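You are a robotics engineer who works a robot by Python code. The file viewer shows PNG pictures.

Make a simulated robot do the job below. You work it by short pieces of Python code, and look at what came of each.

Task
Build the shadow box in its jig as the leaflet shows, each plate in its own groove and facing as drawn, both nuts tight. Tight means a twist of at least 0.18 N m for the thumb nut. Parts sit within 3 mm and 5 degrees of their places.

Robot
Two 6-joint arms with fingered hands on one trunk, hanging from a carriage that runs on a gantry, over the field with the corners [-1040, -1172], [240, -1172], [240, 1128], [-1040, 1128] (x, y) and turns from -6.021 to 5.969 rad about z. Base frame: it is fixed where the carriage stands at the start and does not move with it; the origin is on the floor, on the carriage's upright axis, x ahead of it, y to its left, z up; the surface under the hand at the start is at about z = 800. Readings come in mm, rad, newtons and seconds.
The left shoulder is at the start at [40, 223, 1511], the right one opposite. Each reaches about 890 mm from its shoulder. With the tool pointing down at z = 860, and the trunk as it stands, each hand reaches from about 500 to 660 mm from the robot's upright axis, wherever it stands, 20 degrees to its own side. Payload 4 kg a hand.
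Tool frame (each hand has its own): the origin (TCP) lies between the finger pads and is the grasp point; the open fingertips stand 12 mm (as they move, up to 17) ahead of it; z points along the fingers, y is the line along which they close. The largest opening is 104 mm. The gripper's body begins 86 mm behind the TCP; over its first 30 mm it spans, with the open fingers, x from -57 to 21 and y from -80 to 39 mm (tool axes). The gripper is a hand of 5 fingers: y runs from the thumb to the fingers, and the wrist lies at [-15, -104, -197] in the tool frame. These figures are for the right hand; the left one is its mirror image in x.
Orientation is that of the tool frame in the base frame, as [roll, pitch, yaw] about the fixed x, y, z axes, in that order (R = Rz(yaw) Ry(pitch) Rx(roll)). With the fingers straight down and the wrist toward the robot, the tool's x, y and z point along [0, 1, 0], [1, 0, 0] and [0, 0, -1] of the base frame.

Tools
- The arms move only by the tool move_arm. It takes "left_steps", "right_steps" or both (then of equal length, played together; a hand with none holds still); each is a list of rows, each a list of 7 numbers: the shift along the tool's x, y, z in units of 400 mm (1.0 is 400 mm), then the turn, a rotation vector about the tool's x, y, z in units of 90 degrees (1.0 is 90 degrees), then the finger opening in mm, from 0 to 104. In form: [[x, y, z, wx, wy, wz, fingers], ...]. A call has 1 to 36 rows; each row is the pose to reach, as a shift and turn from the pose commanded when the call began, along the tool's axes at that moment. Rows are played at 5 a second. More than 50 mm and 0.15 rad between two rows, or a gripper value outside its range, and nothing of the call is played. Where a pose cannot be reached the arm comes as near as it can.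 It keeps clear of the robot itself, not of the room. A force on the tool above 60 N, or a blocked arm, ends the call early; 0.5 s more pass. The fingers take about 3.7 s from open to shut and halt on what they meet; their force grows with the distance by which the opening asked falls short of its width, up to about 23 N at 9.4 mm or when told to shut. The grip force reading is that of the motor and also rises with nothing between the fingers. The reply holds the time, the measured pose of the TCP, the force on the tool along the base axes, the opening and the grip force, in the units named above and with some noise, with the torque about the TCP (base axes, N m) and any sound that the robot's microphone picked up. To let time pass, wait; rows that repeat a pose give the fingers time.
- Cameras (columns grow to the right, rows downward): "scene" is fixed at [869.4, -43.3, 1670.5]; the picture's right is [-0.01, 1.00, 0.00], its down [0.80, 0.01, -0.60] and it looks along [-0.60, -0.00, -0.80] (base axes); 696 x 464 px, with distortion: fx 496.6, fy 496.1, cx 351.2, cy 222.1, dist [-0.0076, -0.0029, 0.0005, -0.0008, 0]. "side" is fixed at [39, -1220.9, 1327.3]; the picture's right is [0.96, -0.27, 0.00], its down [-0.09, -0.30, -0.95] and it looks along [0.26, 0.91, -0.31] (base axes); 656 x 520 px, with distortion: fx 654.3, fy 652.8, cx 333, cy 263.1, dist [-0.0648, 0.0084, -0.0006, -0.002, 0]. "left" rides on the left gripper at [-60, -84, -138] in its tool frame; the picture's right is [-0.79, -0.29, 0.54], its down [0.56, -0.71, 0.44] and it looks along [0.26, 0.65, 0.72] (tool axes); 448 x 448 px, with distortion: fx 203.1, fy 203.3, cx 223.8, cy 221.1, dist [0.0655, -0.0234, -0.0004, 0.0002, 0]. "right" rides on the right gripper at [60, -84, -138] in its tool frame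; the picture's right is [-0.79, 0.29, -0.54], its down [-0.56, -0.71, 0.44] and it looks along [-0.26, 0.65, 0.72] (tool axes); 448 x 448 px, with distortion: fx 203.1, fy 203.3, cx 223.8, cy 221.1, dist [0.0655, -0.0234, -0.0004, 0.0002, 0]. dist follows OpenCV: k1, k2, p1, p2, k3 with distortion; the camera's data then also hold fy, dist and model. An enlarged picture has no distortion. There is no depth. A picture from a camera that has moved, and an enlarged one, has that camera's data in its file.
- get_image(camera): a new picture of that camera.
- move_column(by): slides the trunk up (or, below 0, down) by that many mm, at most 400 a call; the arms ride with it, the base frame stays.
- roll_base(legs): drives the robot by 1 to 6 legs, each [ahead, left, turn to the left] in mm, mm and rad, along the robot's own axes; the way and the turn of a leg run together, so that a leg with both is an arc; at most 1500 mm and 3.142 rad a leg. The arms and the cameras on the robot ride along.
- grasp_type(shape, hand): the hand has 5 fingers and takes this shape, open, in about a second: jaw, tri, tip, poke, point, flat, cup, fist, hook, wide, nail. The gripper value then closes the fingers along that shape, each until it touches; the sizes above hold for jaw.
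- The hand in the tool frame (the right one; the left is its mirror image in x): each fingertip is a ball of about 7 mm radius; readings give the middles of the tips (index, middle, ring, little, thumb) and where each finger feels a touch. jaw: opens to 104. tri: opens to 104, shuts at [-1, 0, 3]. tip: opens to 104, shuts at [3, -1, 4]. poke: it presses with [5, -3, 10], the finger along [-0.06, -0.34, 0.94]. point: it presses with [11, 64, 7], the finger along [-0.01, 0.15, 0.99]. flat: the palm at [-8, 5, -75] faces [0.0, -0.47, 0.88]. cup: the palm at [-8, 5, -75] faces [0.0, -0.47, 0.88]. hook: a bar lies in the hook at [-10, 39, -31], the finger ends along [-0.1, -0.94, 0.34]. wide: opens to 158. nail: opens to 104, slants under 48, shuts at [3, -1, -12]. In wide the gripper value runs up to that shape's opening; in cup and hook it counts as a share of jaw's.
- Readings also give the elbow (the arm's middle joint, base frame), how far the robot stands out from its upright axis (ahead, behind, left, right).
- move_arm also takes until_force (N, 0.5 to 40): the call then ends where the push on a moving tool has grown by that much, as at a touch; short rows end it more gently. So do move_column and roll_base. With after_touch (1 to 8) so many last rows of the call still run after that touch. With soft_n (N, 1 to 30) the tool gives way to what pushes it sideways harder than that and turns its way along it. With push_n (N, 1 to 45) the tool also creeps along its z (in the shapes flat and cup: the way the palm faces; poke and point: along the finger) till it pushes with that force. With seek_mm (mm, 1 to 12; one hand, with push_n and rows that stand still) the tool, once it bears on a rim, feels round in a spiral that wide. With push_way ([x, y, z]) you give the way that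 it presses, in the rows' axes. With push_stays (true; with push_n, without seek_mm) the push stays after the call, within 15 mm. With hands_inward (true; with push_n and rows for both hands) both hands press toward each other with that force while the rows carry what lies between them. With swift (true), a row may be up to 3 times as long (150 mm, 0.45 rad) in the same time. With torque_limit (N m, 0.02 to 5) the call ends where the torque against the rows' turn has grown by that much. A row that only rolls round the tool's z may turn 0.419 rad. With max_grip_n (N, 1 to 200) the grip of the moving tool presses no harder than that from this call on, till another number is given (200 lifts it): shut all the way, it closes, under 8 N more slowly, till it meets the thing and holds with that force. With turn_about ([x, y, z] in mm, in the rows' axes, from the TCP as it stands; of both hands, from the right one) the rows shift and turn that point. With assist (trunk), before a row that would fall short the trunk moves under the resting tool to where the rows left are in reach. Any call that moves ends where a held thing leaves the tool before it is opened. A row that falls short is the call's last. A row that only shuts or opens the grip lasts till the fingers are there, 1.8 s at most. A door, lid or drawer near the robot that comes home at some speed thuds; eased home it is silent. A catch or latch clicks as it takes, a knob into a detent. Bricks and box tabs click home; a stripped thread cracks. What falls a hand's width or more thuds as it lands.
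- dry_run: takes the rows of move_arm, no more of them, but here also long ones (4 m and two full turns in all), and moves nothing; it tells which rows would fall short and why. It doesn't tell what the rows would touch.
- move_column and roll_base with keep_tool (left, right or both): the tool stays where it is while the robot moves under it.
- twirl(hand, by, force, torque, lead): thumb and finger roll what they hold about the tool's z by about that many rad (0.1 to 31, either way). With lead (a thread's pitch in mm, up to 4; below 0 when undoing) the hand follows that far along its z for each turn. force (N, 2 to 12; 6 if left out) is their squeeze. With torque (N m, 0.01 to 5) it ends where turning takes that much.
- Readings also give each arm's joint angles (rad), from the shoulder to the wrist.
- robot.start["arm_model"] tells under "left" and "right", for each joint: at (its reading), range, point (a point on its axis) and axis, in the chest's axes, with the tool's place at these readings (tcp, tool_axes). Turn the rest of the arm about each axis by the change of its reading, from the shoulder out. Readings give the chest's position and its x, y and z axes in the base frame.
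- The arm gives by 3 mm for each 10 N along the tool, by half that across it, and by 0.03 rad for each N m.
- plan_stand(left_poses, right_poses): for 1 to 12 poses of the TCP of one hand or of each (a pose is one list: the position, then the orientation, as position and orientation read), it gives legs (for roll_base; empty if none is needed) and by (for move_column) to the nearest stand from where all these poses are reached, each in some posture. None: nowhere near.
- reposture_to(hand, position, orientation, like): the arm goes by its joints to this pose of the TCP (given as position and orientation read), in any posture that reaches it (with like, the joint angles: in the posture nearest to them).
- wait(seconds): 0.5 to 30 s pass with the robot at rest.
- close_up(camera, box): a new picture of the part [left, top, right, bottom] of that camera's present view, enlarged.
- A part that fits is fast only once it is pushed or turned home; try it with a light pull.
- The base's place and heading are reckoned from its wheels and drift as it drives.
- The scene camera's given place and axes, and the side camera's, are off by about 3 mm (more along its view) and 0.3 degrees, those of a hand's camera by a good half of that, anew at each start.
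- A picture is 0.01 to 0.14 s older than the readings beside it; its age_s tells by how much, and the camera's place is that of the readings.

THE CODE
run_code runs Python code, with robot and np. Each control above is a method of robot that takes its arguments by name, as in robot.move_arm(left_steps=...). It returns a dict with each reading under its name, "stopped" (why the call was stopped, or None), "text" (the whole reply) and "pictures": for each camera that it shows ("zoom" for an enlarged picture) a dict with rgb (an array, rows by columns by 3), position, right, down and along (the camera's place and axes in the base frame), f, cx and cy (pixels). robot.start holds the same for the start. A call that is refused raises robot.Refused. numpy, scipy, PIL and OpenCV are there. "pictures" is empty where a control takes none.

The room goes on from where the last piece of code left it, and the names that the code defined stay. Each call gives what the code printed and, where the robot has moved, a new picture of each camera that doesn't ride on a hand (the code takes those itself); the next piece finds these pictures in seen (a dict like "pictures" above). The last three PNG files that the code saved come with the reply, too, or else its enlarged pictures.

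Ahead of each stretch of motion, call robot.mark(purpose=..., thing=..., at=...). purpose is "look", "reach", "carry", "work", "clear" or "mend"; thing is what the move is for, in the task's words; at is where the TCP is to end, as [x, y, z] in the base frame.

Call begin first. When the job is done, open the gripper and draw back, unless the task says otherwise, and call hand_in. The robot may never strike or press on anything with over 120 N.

Request:
begin()

```text
The code runs in /workdir/runs/start0.
clock: 0.0
left_position: [585.1, 216.3, 980.8]
left_orientation: [3.141, 0.0, 1.572]
left_force: [0.5, 0.0, 0.5]
left_moment: [0.04, -0.02, -0.01]
left_width: 103.6
left_grip_force: 0.0
left_shape: jaw
left_fingertips: [[-11.2, 58.2, 3.6], [10.8, 59.2, 4.0], [31.2, 58.7, 0.5], [54.2, 54.3, -17.8], [-0.1, -58.6, 2.8]]
left_joint angles: [0.295, -0.122, 0.0, 1.321, -0.14, -0.97, 0.038]
left_elbow: [166.8, 180.4, 1193.9]
right_position: [464.6, -239.1, 1187.2]
right_orientation: [3.14, -0.002, 1.571]
right_force: [0.0, 0.1, 0.0]
right_moment: [0.03, -0.04, 0.02]
right_width: 103.6
right_grip_force: 0.0
right_shape: jaw
right_fingertips: [[11.0, 58.1, 2.8], [-9.8, 58.8, 4.3], [-31.2, 59.5, -0.2], [-55.6, 54.6, -18.6], [0.0, -59.0, 1.9]]
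right_joint angles: [0.185, 0.483, 0.0, 2.155, -2.71, 1.634, -2.882]
right_elbow: [125.9, -383.4, 1216.7]
trunk travel left (down, up): [-684.0, 116.0]
robot x, y, heading: [-2.3, 2.3, 0.003]
stands out: [660.0, 94.0, 285.0, 454.0]
chest position: [-0.6, -0.0, 1510.2]
chest axes: [[1.0, 0.0, 0.0], [0.0, 1.0, 0.0], [0.0, 0.0, 1.0]]
at 0 s; pictures: scene, side
```

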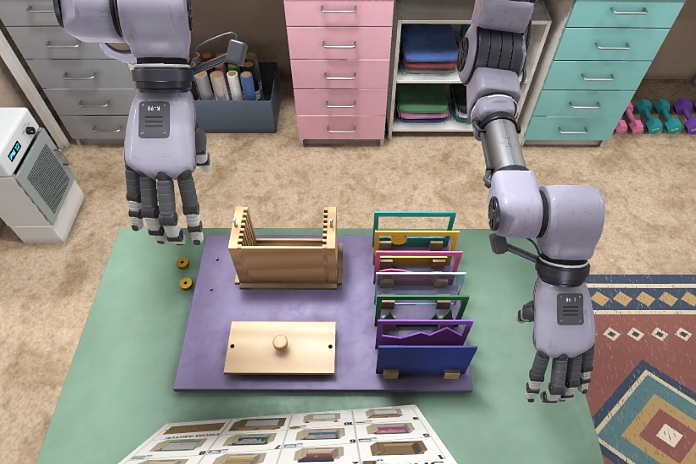

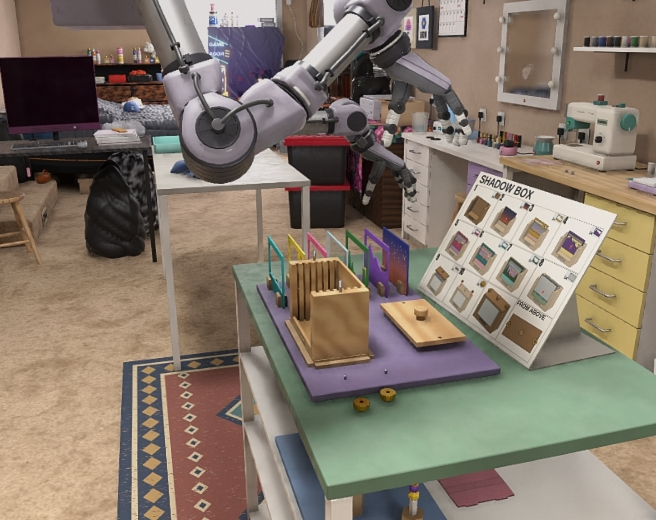

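```python
import numpy as np, cv2
from PIL import Image
print(robot.start.keys())
print(robot.start['arm_model'])
def save(p, name, scale=1):
    im = Image.fromarray(np.asarray(p['rgb']).astype(np.uint8))
    if scale!=1: im = im.resize((int(im.width*scale), int(im.height*scale)), Image.LANCZOS)
    im.save(name)
r = robot.close_up(camera='side', box=[415,160,625,380])
print(r['text']); z=r['pictures']['zoom']; print({k:(v if k!='rgb' else v.shape) for k,v in z.items()})
save(z,'a.png')
r = robot.get_image(camera='left'); save(r['pictures']['left'],'b.png',2)
print({k:(v if k!='rgb' else v.shape) for k,v in r['pictures']['left'].items()})
r = robot.get_image(camera='right'); save(r['pictures']['right'],'c.png',2)
```

```text
dict_keys(['stopped', 'text', 'clock', 'left_position', 'left_orientation', 'left_force', 'left_moment', 'left_width', 'left_grip_force', 'left_shape', 'left_fingertips', 'left_joint angles', 'left_elbow', 'right_position', 'right_orientation', 'right_force', 'right_moment', 'right_width', 'right_grip_force', 'right_shape', 'right_fingertips', 'right_joint angles', 'right_elbow', 'trunk travel left (down, up)', 'robot x, y, heading', 'stands out', 'chest position', 'chest axes', 'pictures', 'arm_model'])
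{'left': {'at': [0.29409, -0.122, 0.0, 1.32121, -0.13945, -0.9711, 0.03822], 'range': [[-1.15192, 2.96706], [-0.40143, 2.56563], [0.0, 0.0], [0.03491, 2.51327], [-2.86234, 2.86234], [-2.00713, 2.00713], [-3.00197, 3.00197]], 'point': [[40.0, 152.4, 0.0], [40.0, 223.0, 0.0], [69.7, 210.4, -98.1], [168.0, 181.1, -318.1], [268.0, 174.6, -343.6], [479.5, 230.8, -332.5], [512.6, 230.8, -376.4]], 'axis': [[0.0, -1.0, 0.0], [0.9571, 0.0, 0.2899], [0.0, 0.0, 0.0], [-0.0353, -0.9926, 0.1164], [-0.9985, 0.0301, -0.0462], [-0.029, -0.9993, -0.0226], [-0.6022, -0.0006, 0.7983]], 'slides': [False, False, False, False, False, False, False], 'tcp': [584.0, 215.9, -529.6], 'tool_axes': [[-0.0014, 1.0, -0.0003], [1.0, 0.0014, 0.0005], [0.0005, -0.0003, -1.0]]}, 'right': {'at': [0.18448, 0.48293, 0.0, 2.15461, -2.71102, 1.63415, -2.88171], 'range': [[-1.15192, 2.96706], [-0.40143, 2.56563], [0.0, 0.0], [0.03491, 2.51327], [-2.86234, 2.86234], [-2.00713, 2.00713], [-3.00197, 3.00197]], 'point': [[40.0, -152.3, 0.0], [40.0, -223.0, 0.0], [56.8, -270.9, -89.9], [125.7, -382.8, -294.0], [218.4, -369.2, -250.4], [359.0, -255.0, -127.0], [392.2, -254.9, -170.9]], 'axis': [[0.0, -1.0, 0.0], [-0.983, 0.0, -0.1835], [0.0, 0.0, 0.0], [-0.0852, -0.8856, 0.4566], [0.7306, 0.256, 0.633], [-0.2054, 0.9665, -0.1539], [0.6037, 0.0013, -0.7972]], 'slides': [False, False, False, False, False, False, False], 'tcp': [463.9, -239.7, -324.0], 'tool_axes': [[-0.0005, 1.0, 0.0013], [1.0, 0.0005, 0.0023], [0.0023, 0.0013, -1.0]]}}
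2.32 times; it has an f, cx and cy of its own
{'position': array([   39. , -1220.9,  1327.3]), 'right': array([ 0.9628, -0.2701,  0.    ]), 'down': array([-0.085 , -0.3029, -0.9492]), 'along': array([ 0.2564,  0.9139, -0.3146]), 'f': 1519.6, 'cx': -112.7, 'cy': 243.7, 'age_s': 0.039, 'rgb': (521, 656, 3)}
{'position': array([ 502.4,  156.5, 1119. ]), 'right': array([-0.2865, -0.7888, -0.5438]), 'down': array([-0.7069,  0.5572, -0.4357]), 'along': array([ 0.6467,  0.2596, -0.7171]), 'f': 203.1, 'cx': 223.8, 'cy': 221.1, 'fy': 203.3, 'dist': array([ 0.0655, -0.0234, -0.0004,  0.0002,  0.    ]), 'model': 'radial', 'age_s': 0.026, 'rgb': (448, 448, 3)}
at 0 s; pictures: a.png, b.png, c.png
```

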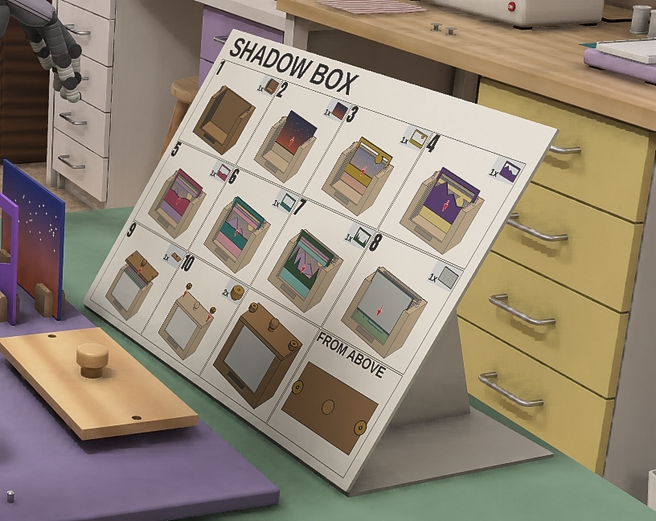

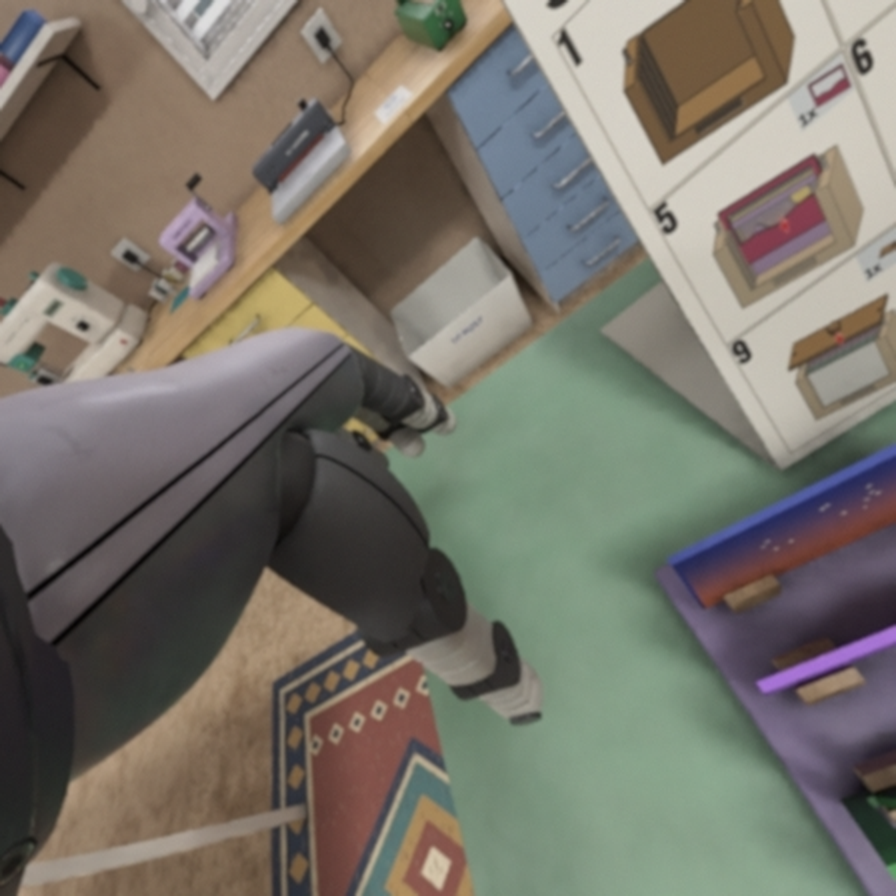

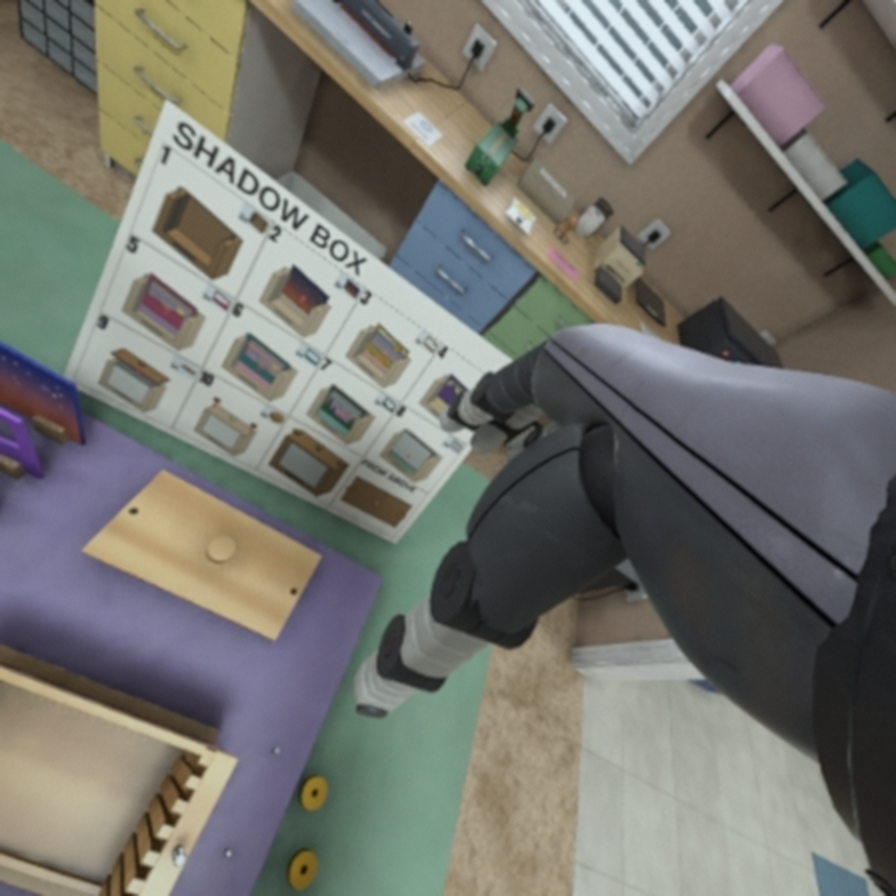

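```python
def zoom(cam, box, name=None, scale=1):
    r = robot.close_up(camera=cam, box=box); z=r['pictures']['zoom']
    if name: save(z,name,scale)
    return z
Z={}
Z['l1']=zoom('side',[450,178,560,265],'a.png',2)
Z['l2']=zoom('side',[510,190,620,277],'b.png',2)
Z['l3']=zoom('side',[425,215,535,302],'c.png',2)
```

```text
at 0 s; pictures: a.png, b.png, c.png
```

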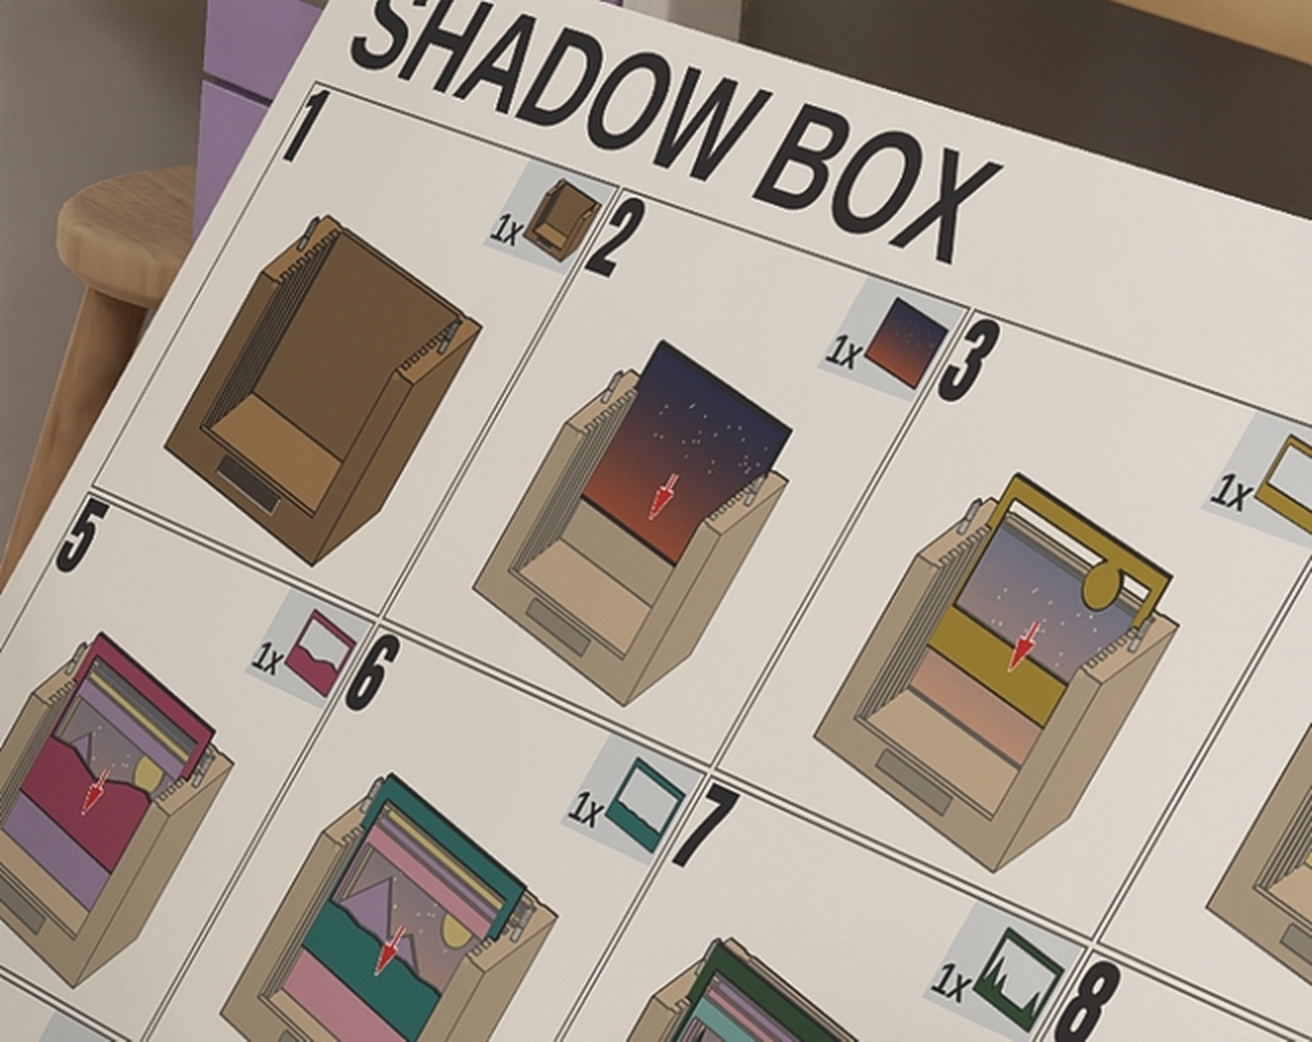

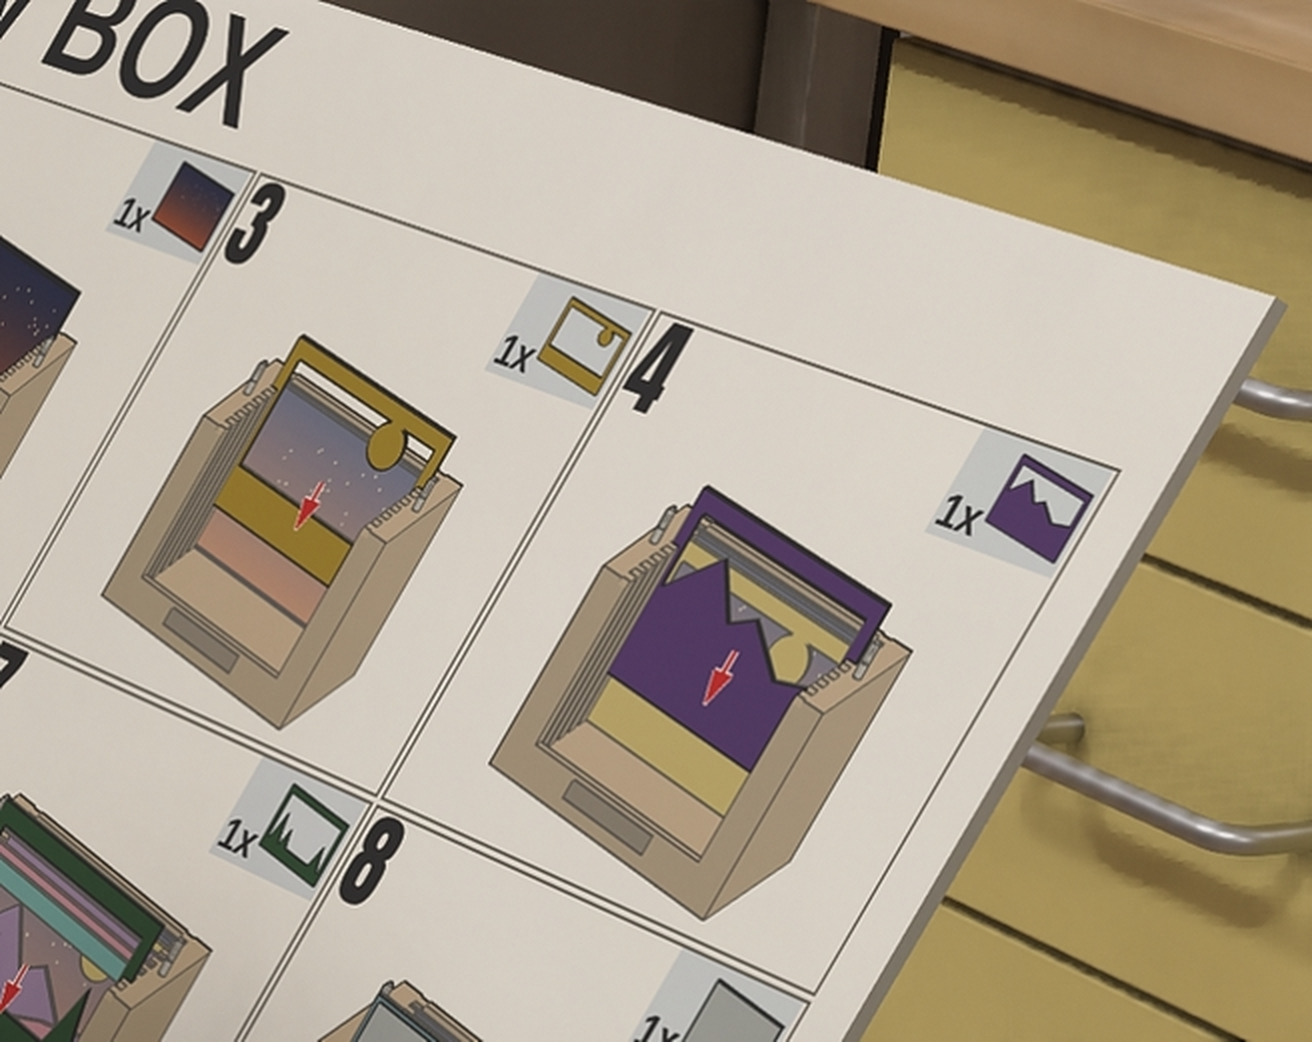

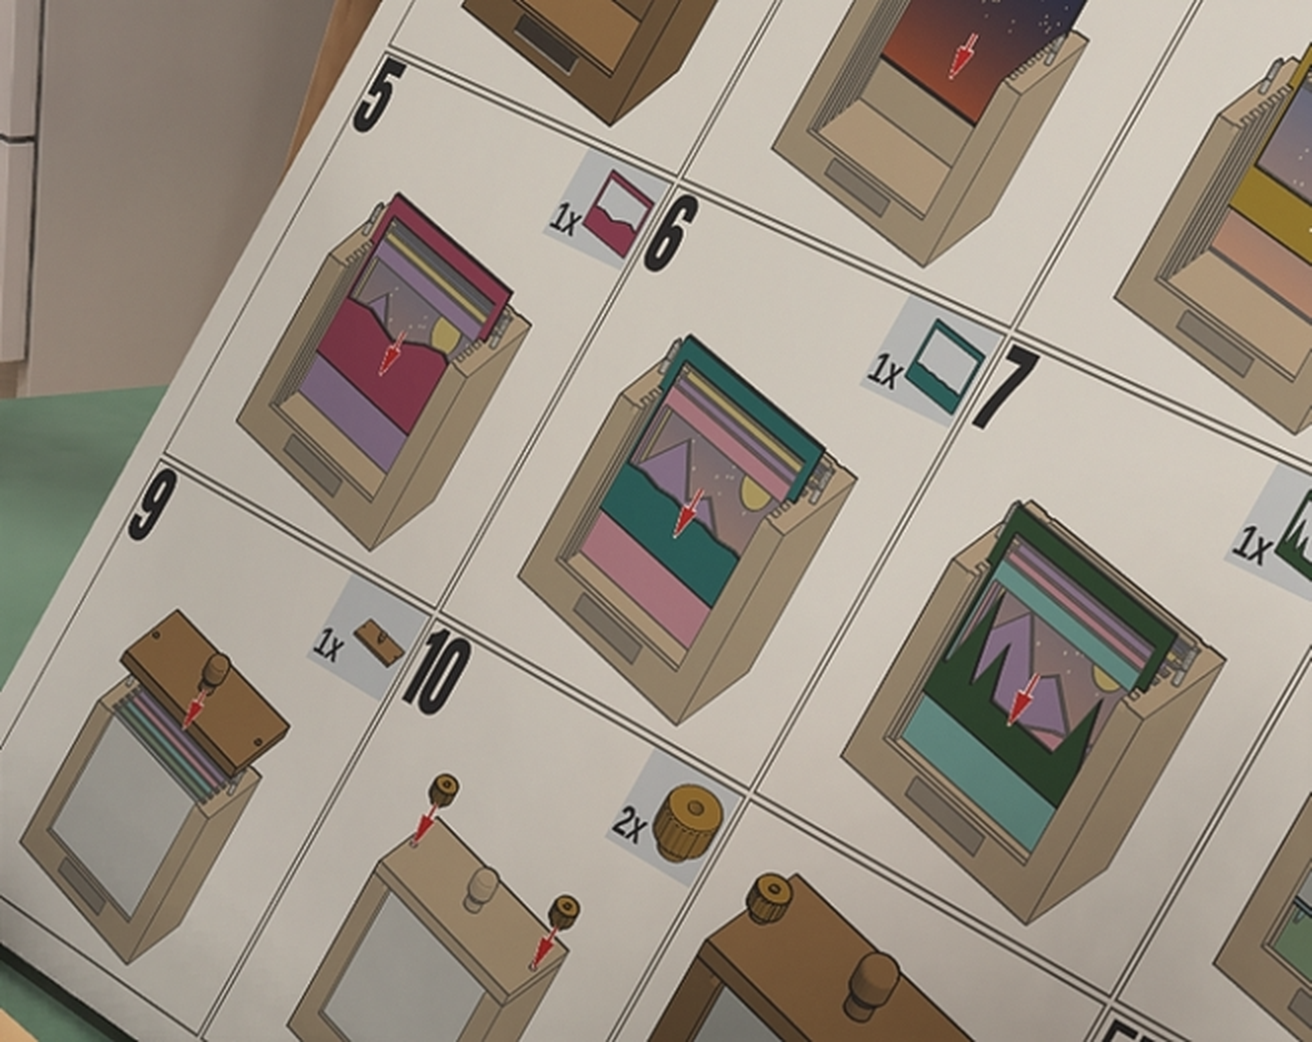

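```python
Z['l4']=zoom('side',[470,265,590,365],'a.png',2)
Z['r1']=zoom('side',[258,218,420,330],'b.png',2)
Z['r2']=zoom('scene',[355,200,495,300],'c.png',2)
```

```text
at 0 s; pictures: a.png, b.png, c.png
```

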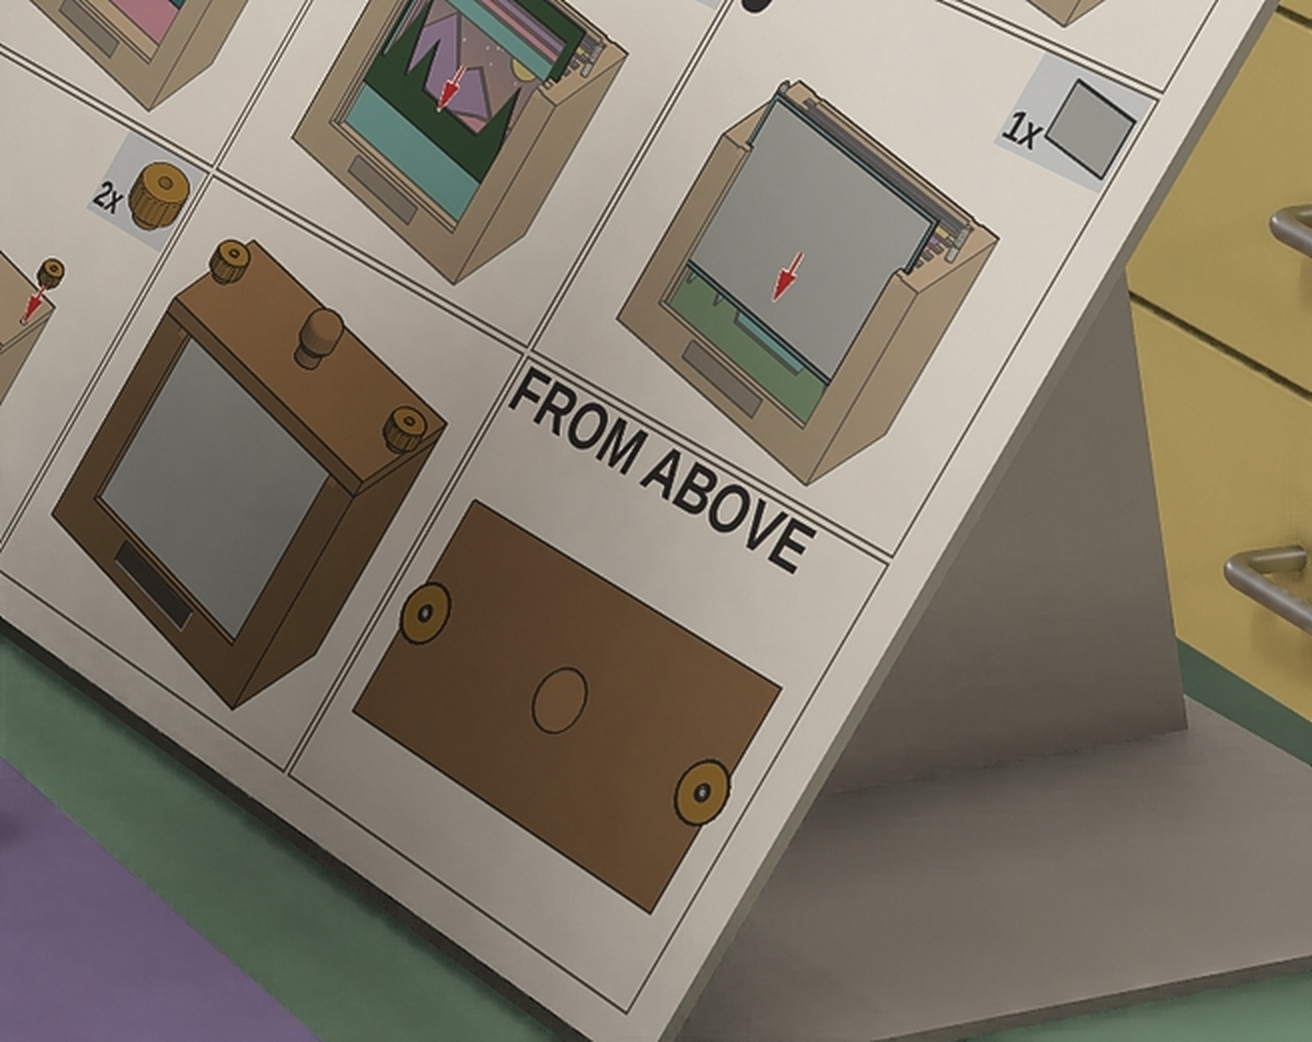

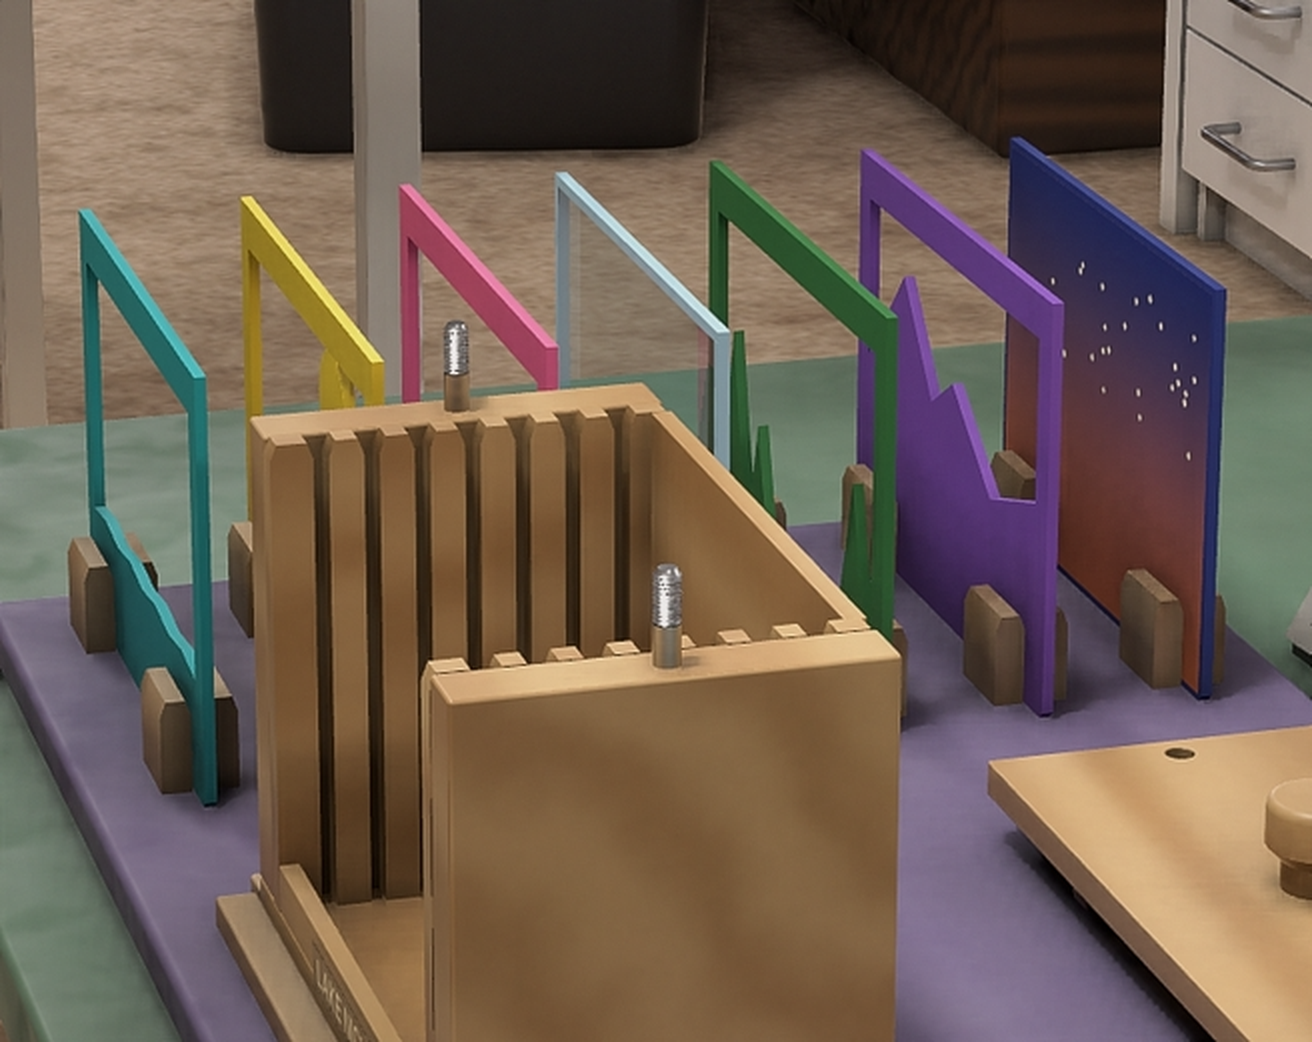

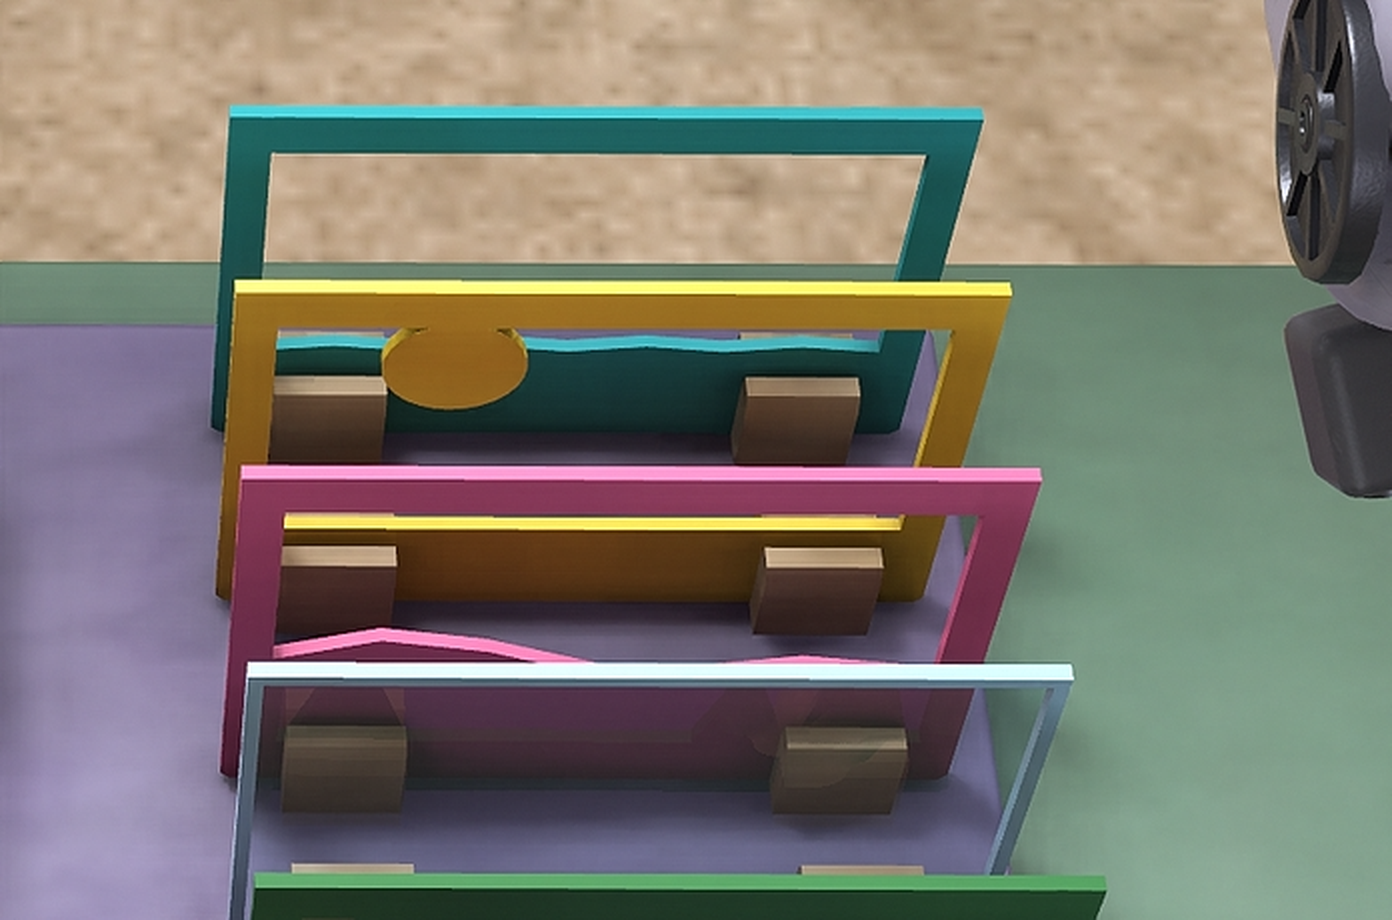

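```python
Z['r3']=zoom('scene',[355,285,495,395],'a.png',2)
Z['j1']=zoom('scene',[220,198,355,295],'b.png',2)
Z['j2']=zoom('side',[270,250,400,375],'c.png',2)
```

```text
at 0 s; pictures: a.png, b.png, c.png
```

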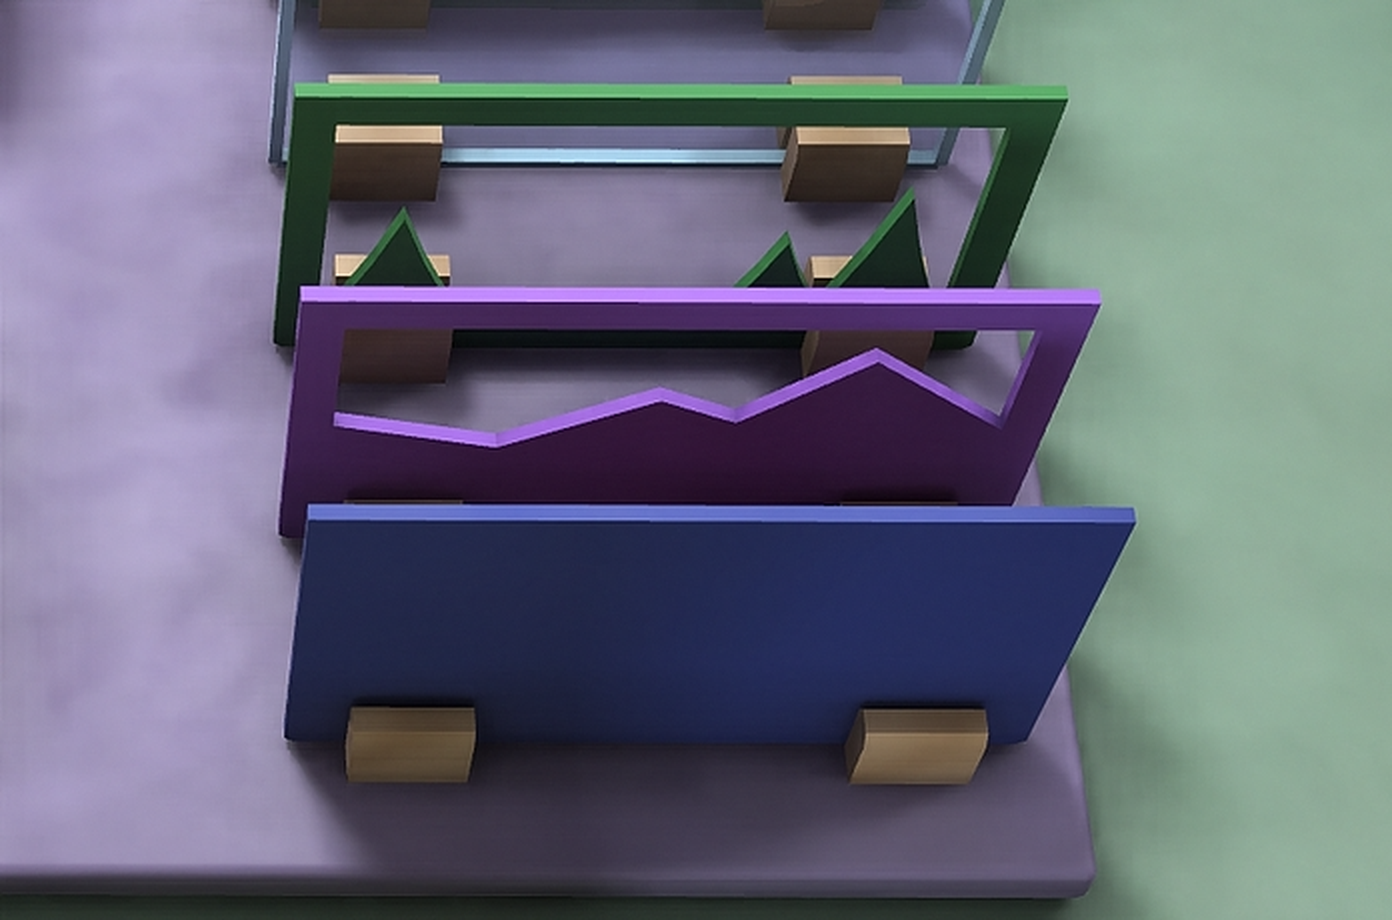

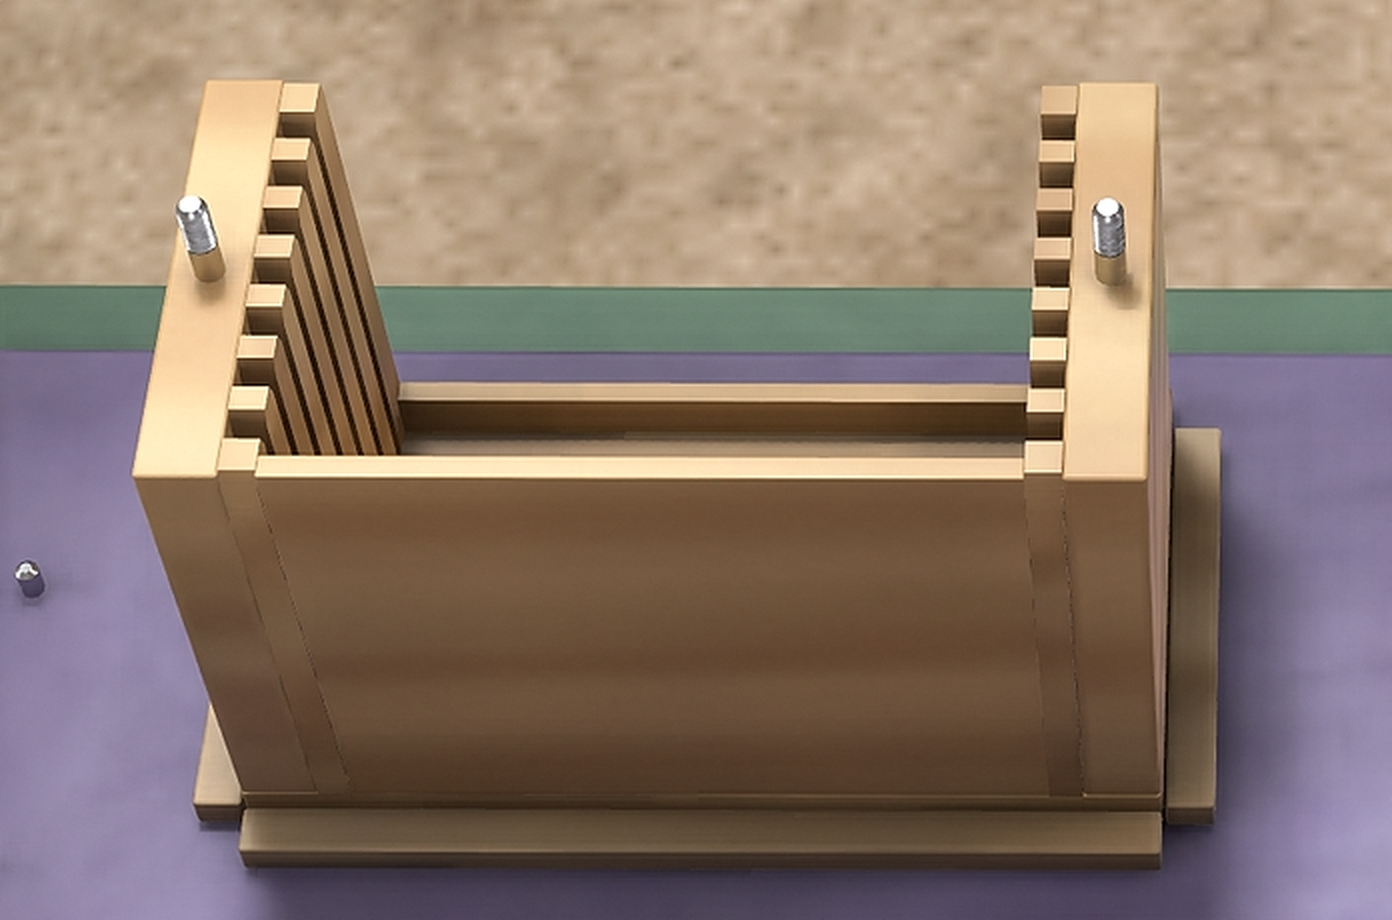

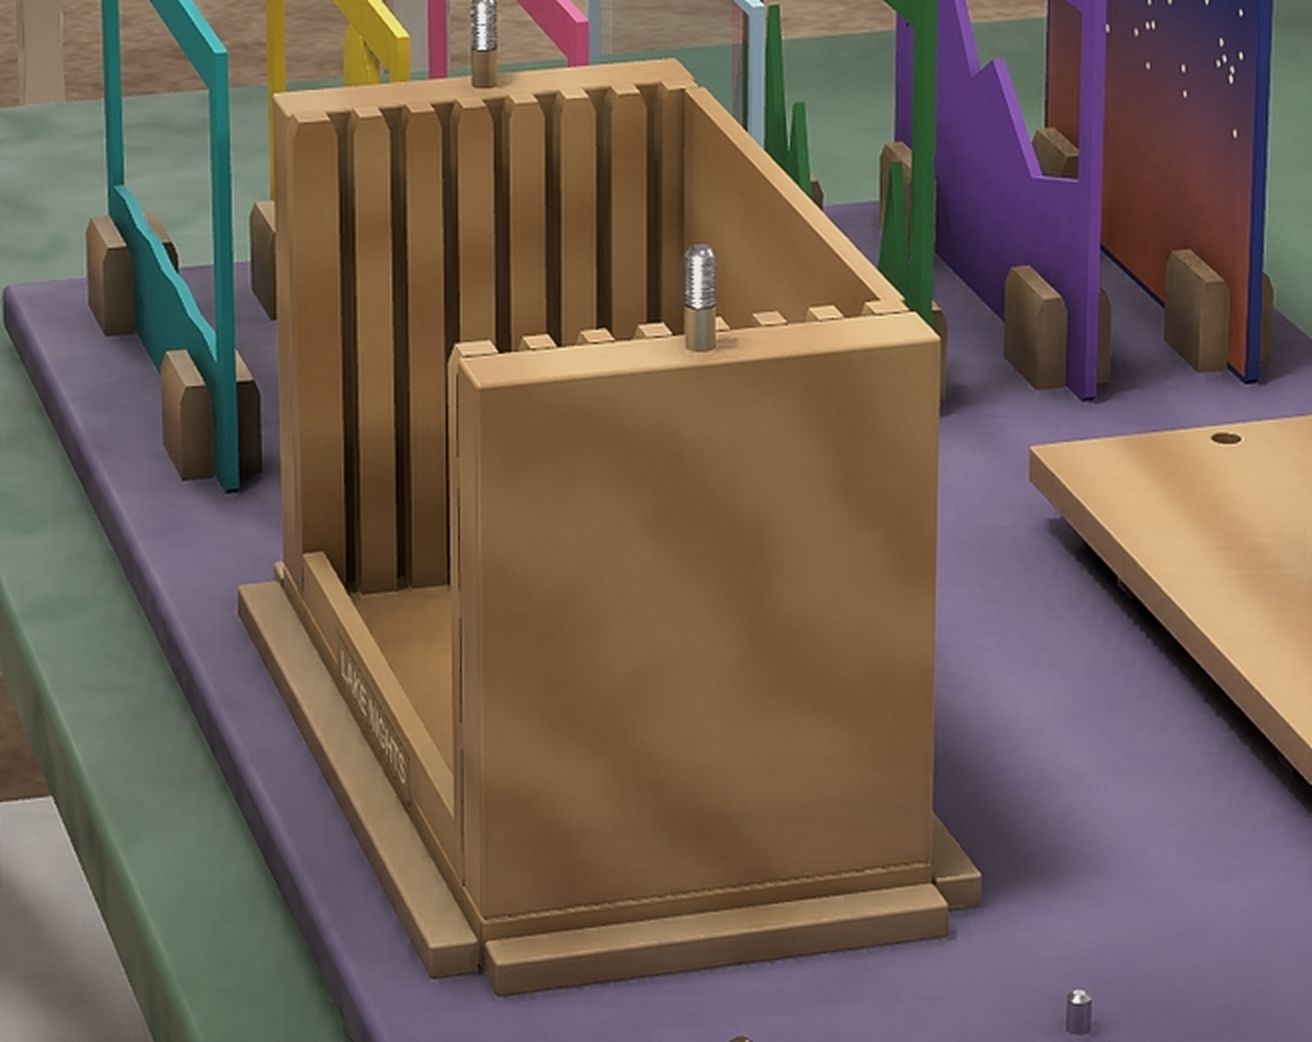

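```python
Z['n1']=zoom('side',[325,355,425,425],'a.png',2)
Z['n2']=zoom('scene',[150,240,250,310],'b.png',2)
Z['d1']=zoom('scene',[212,305,350,390],'c.png',2)
```

```text
at 0 s; pictures: a.png, b.png, c.png
```

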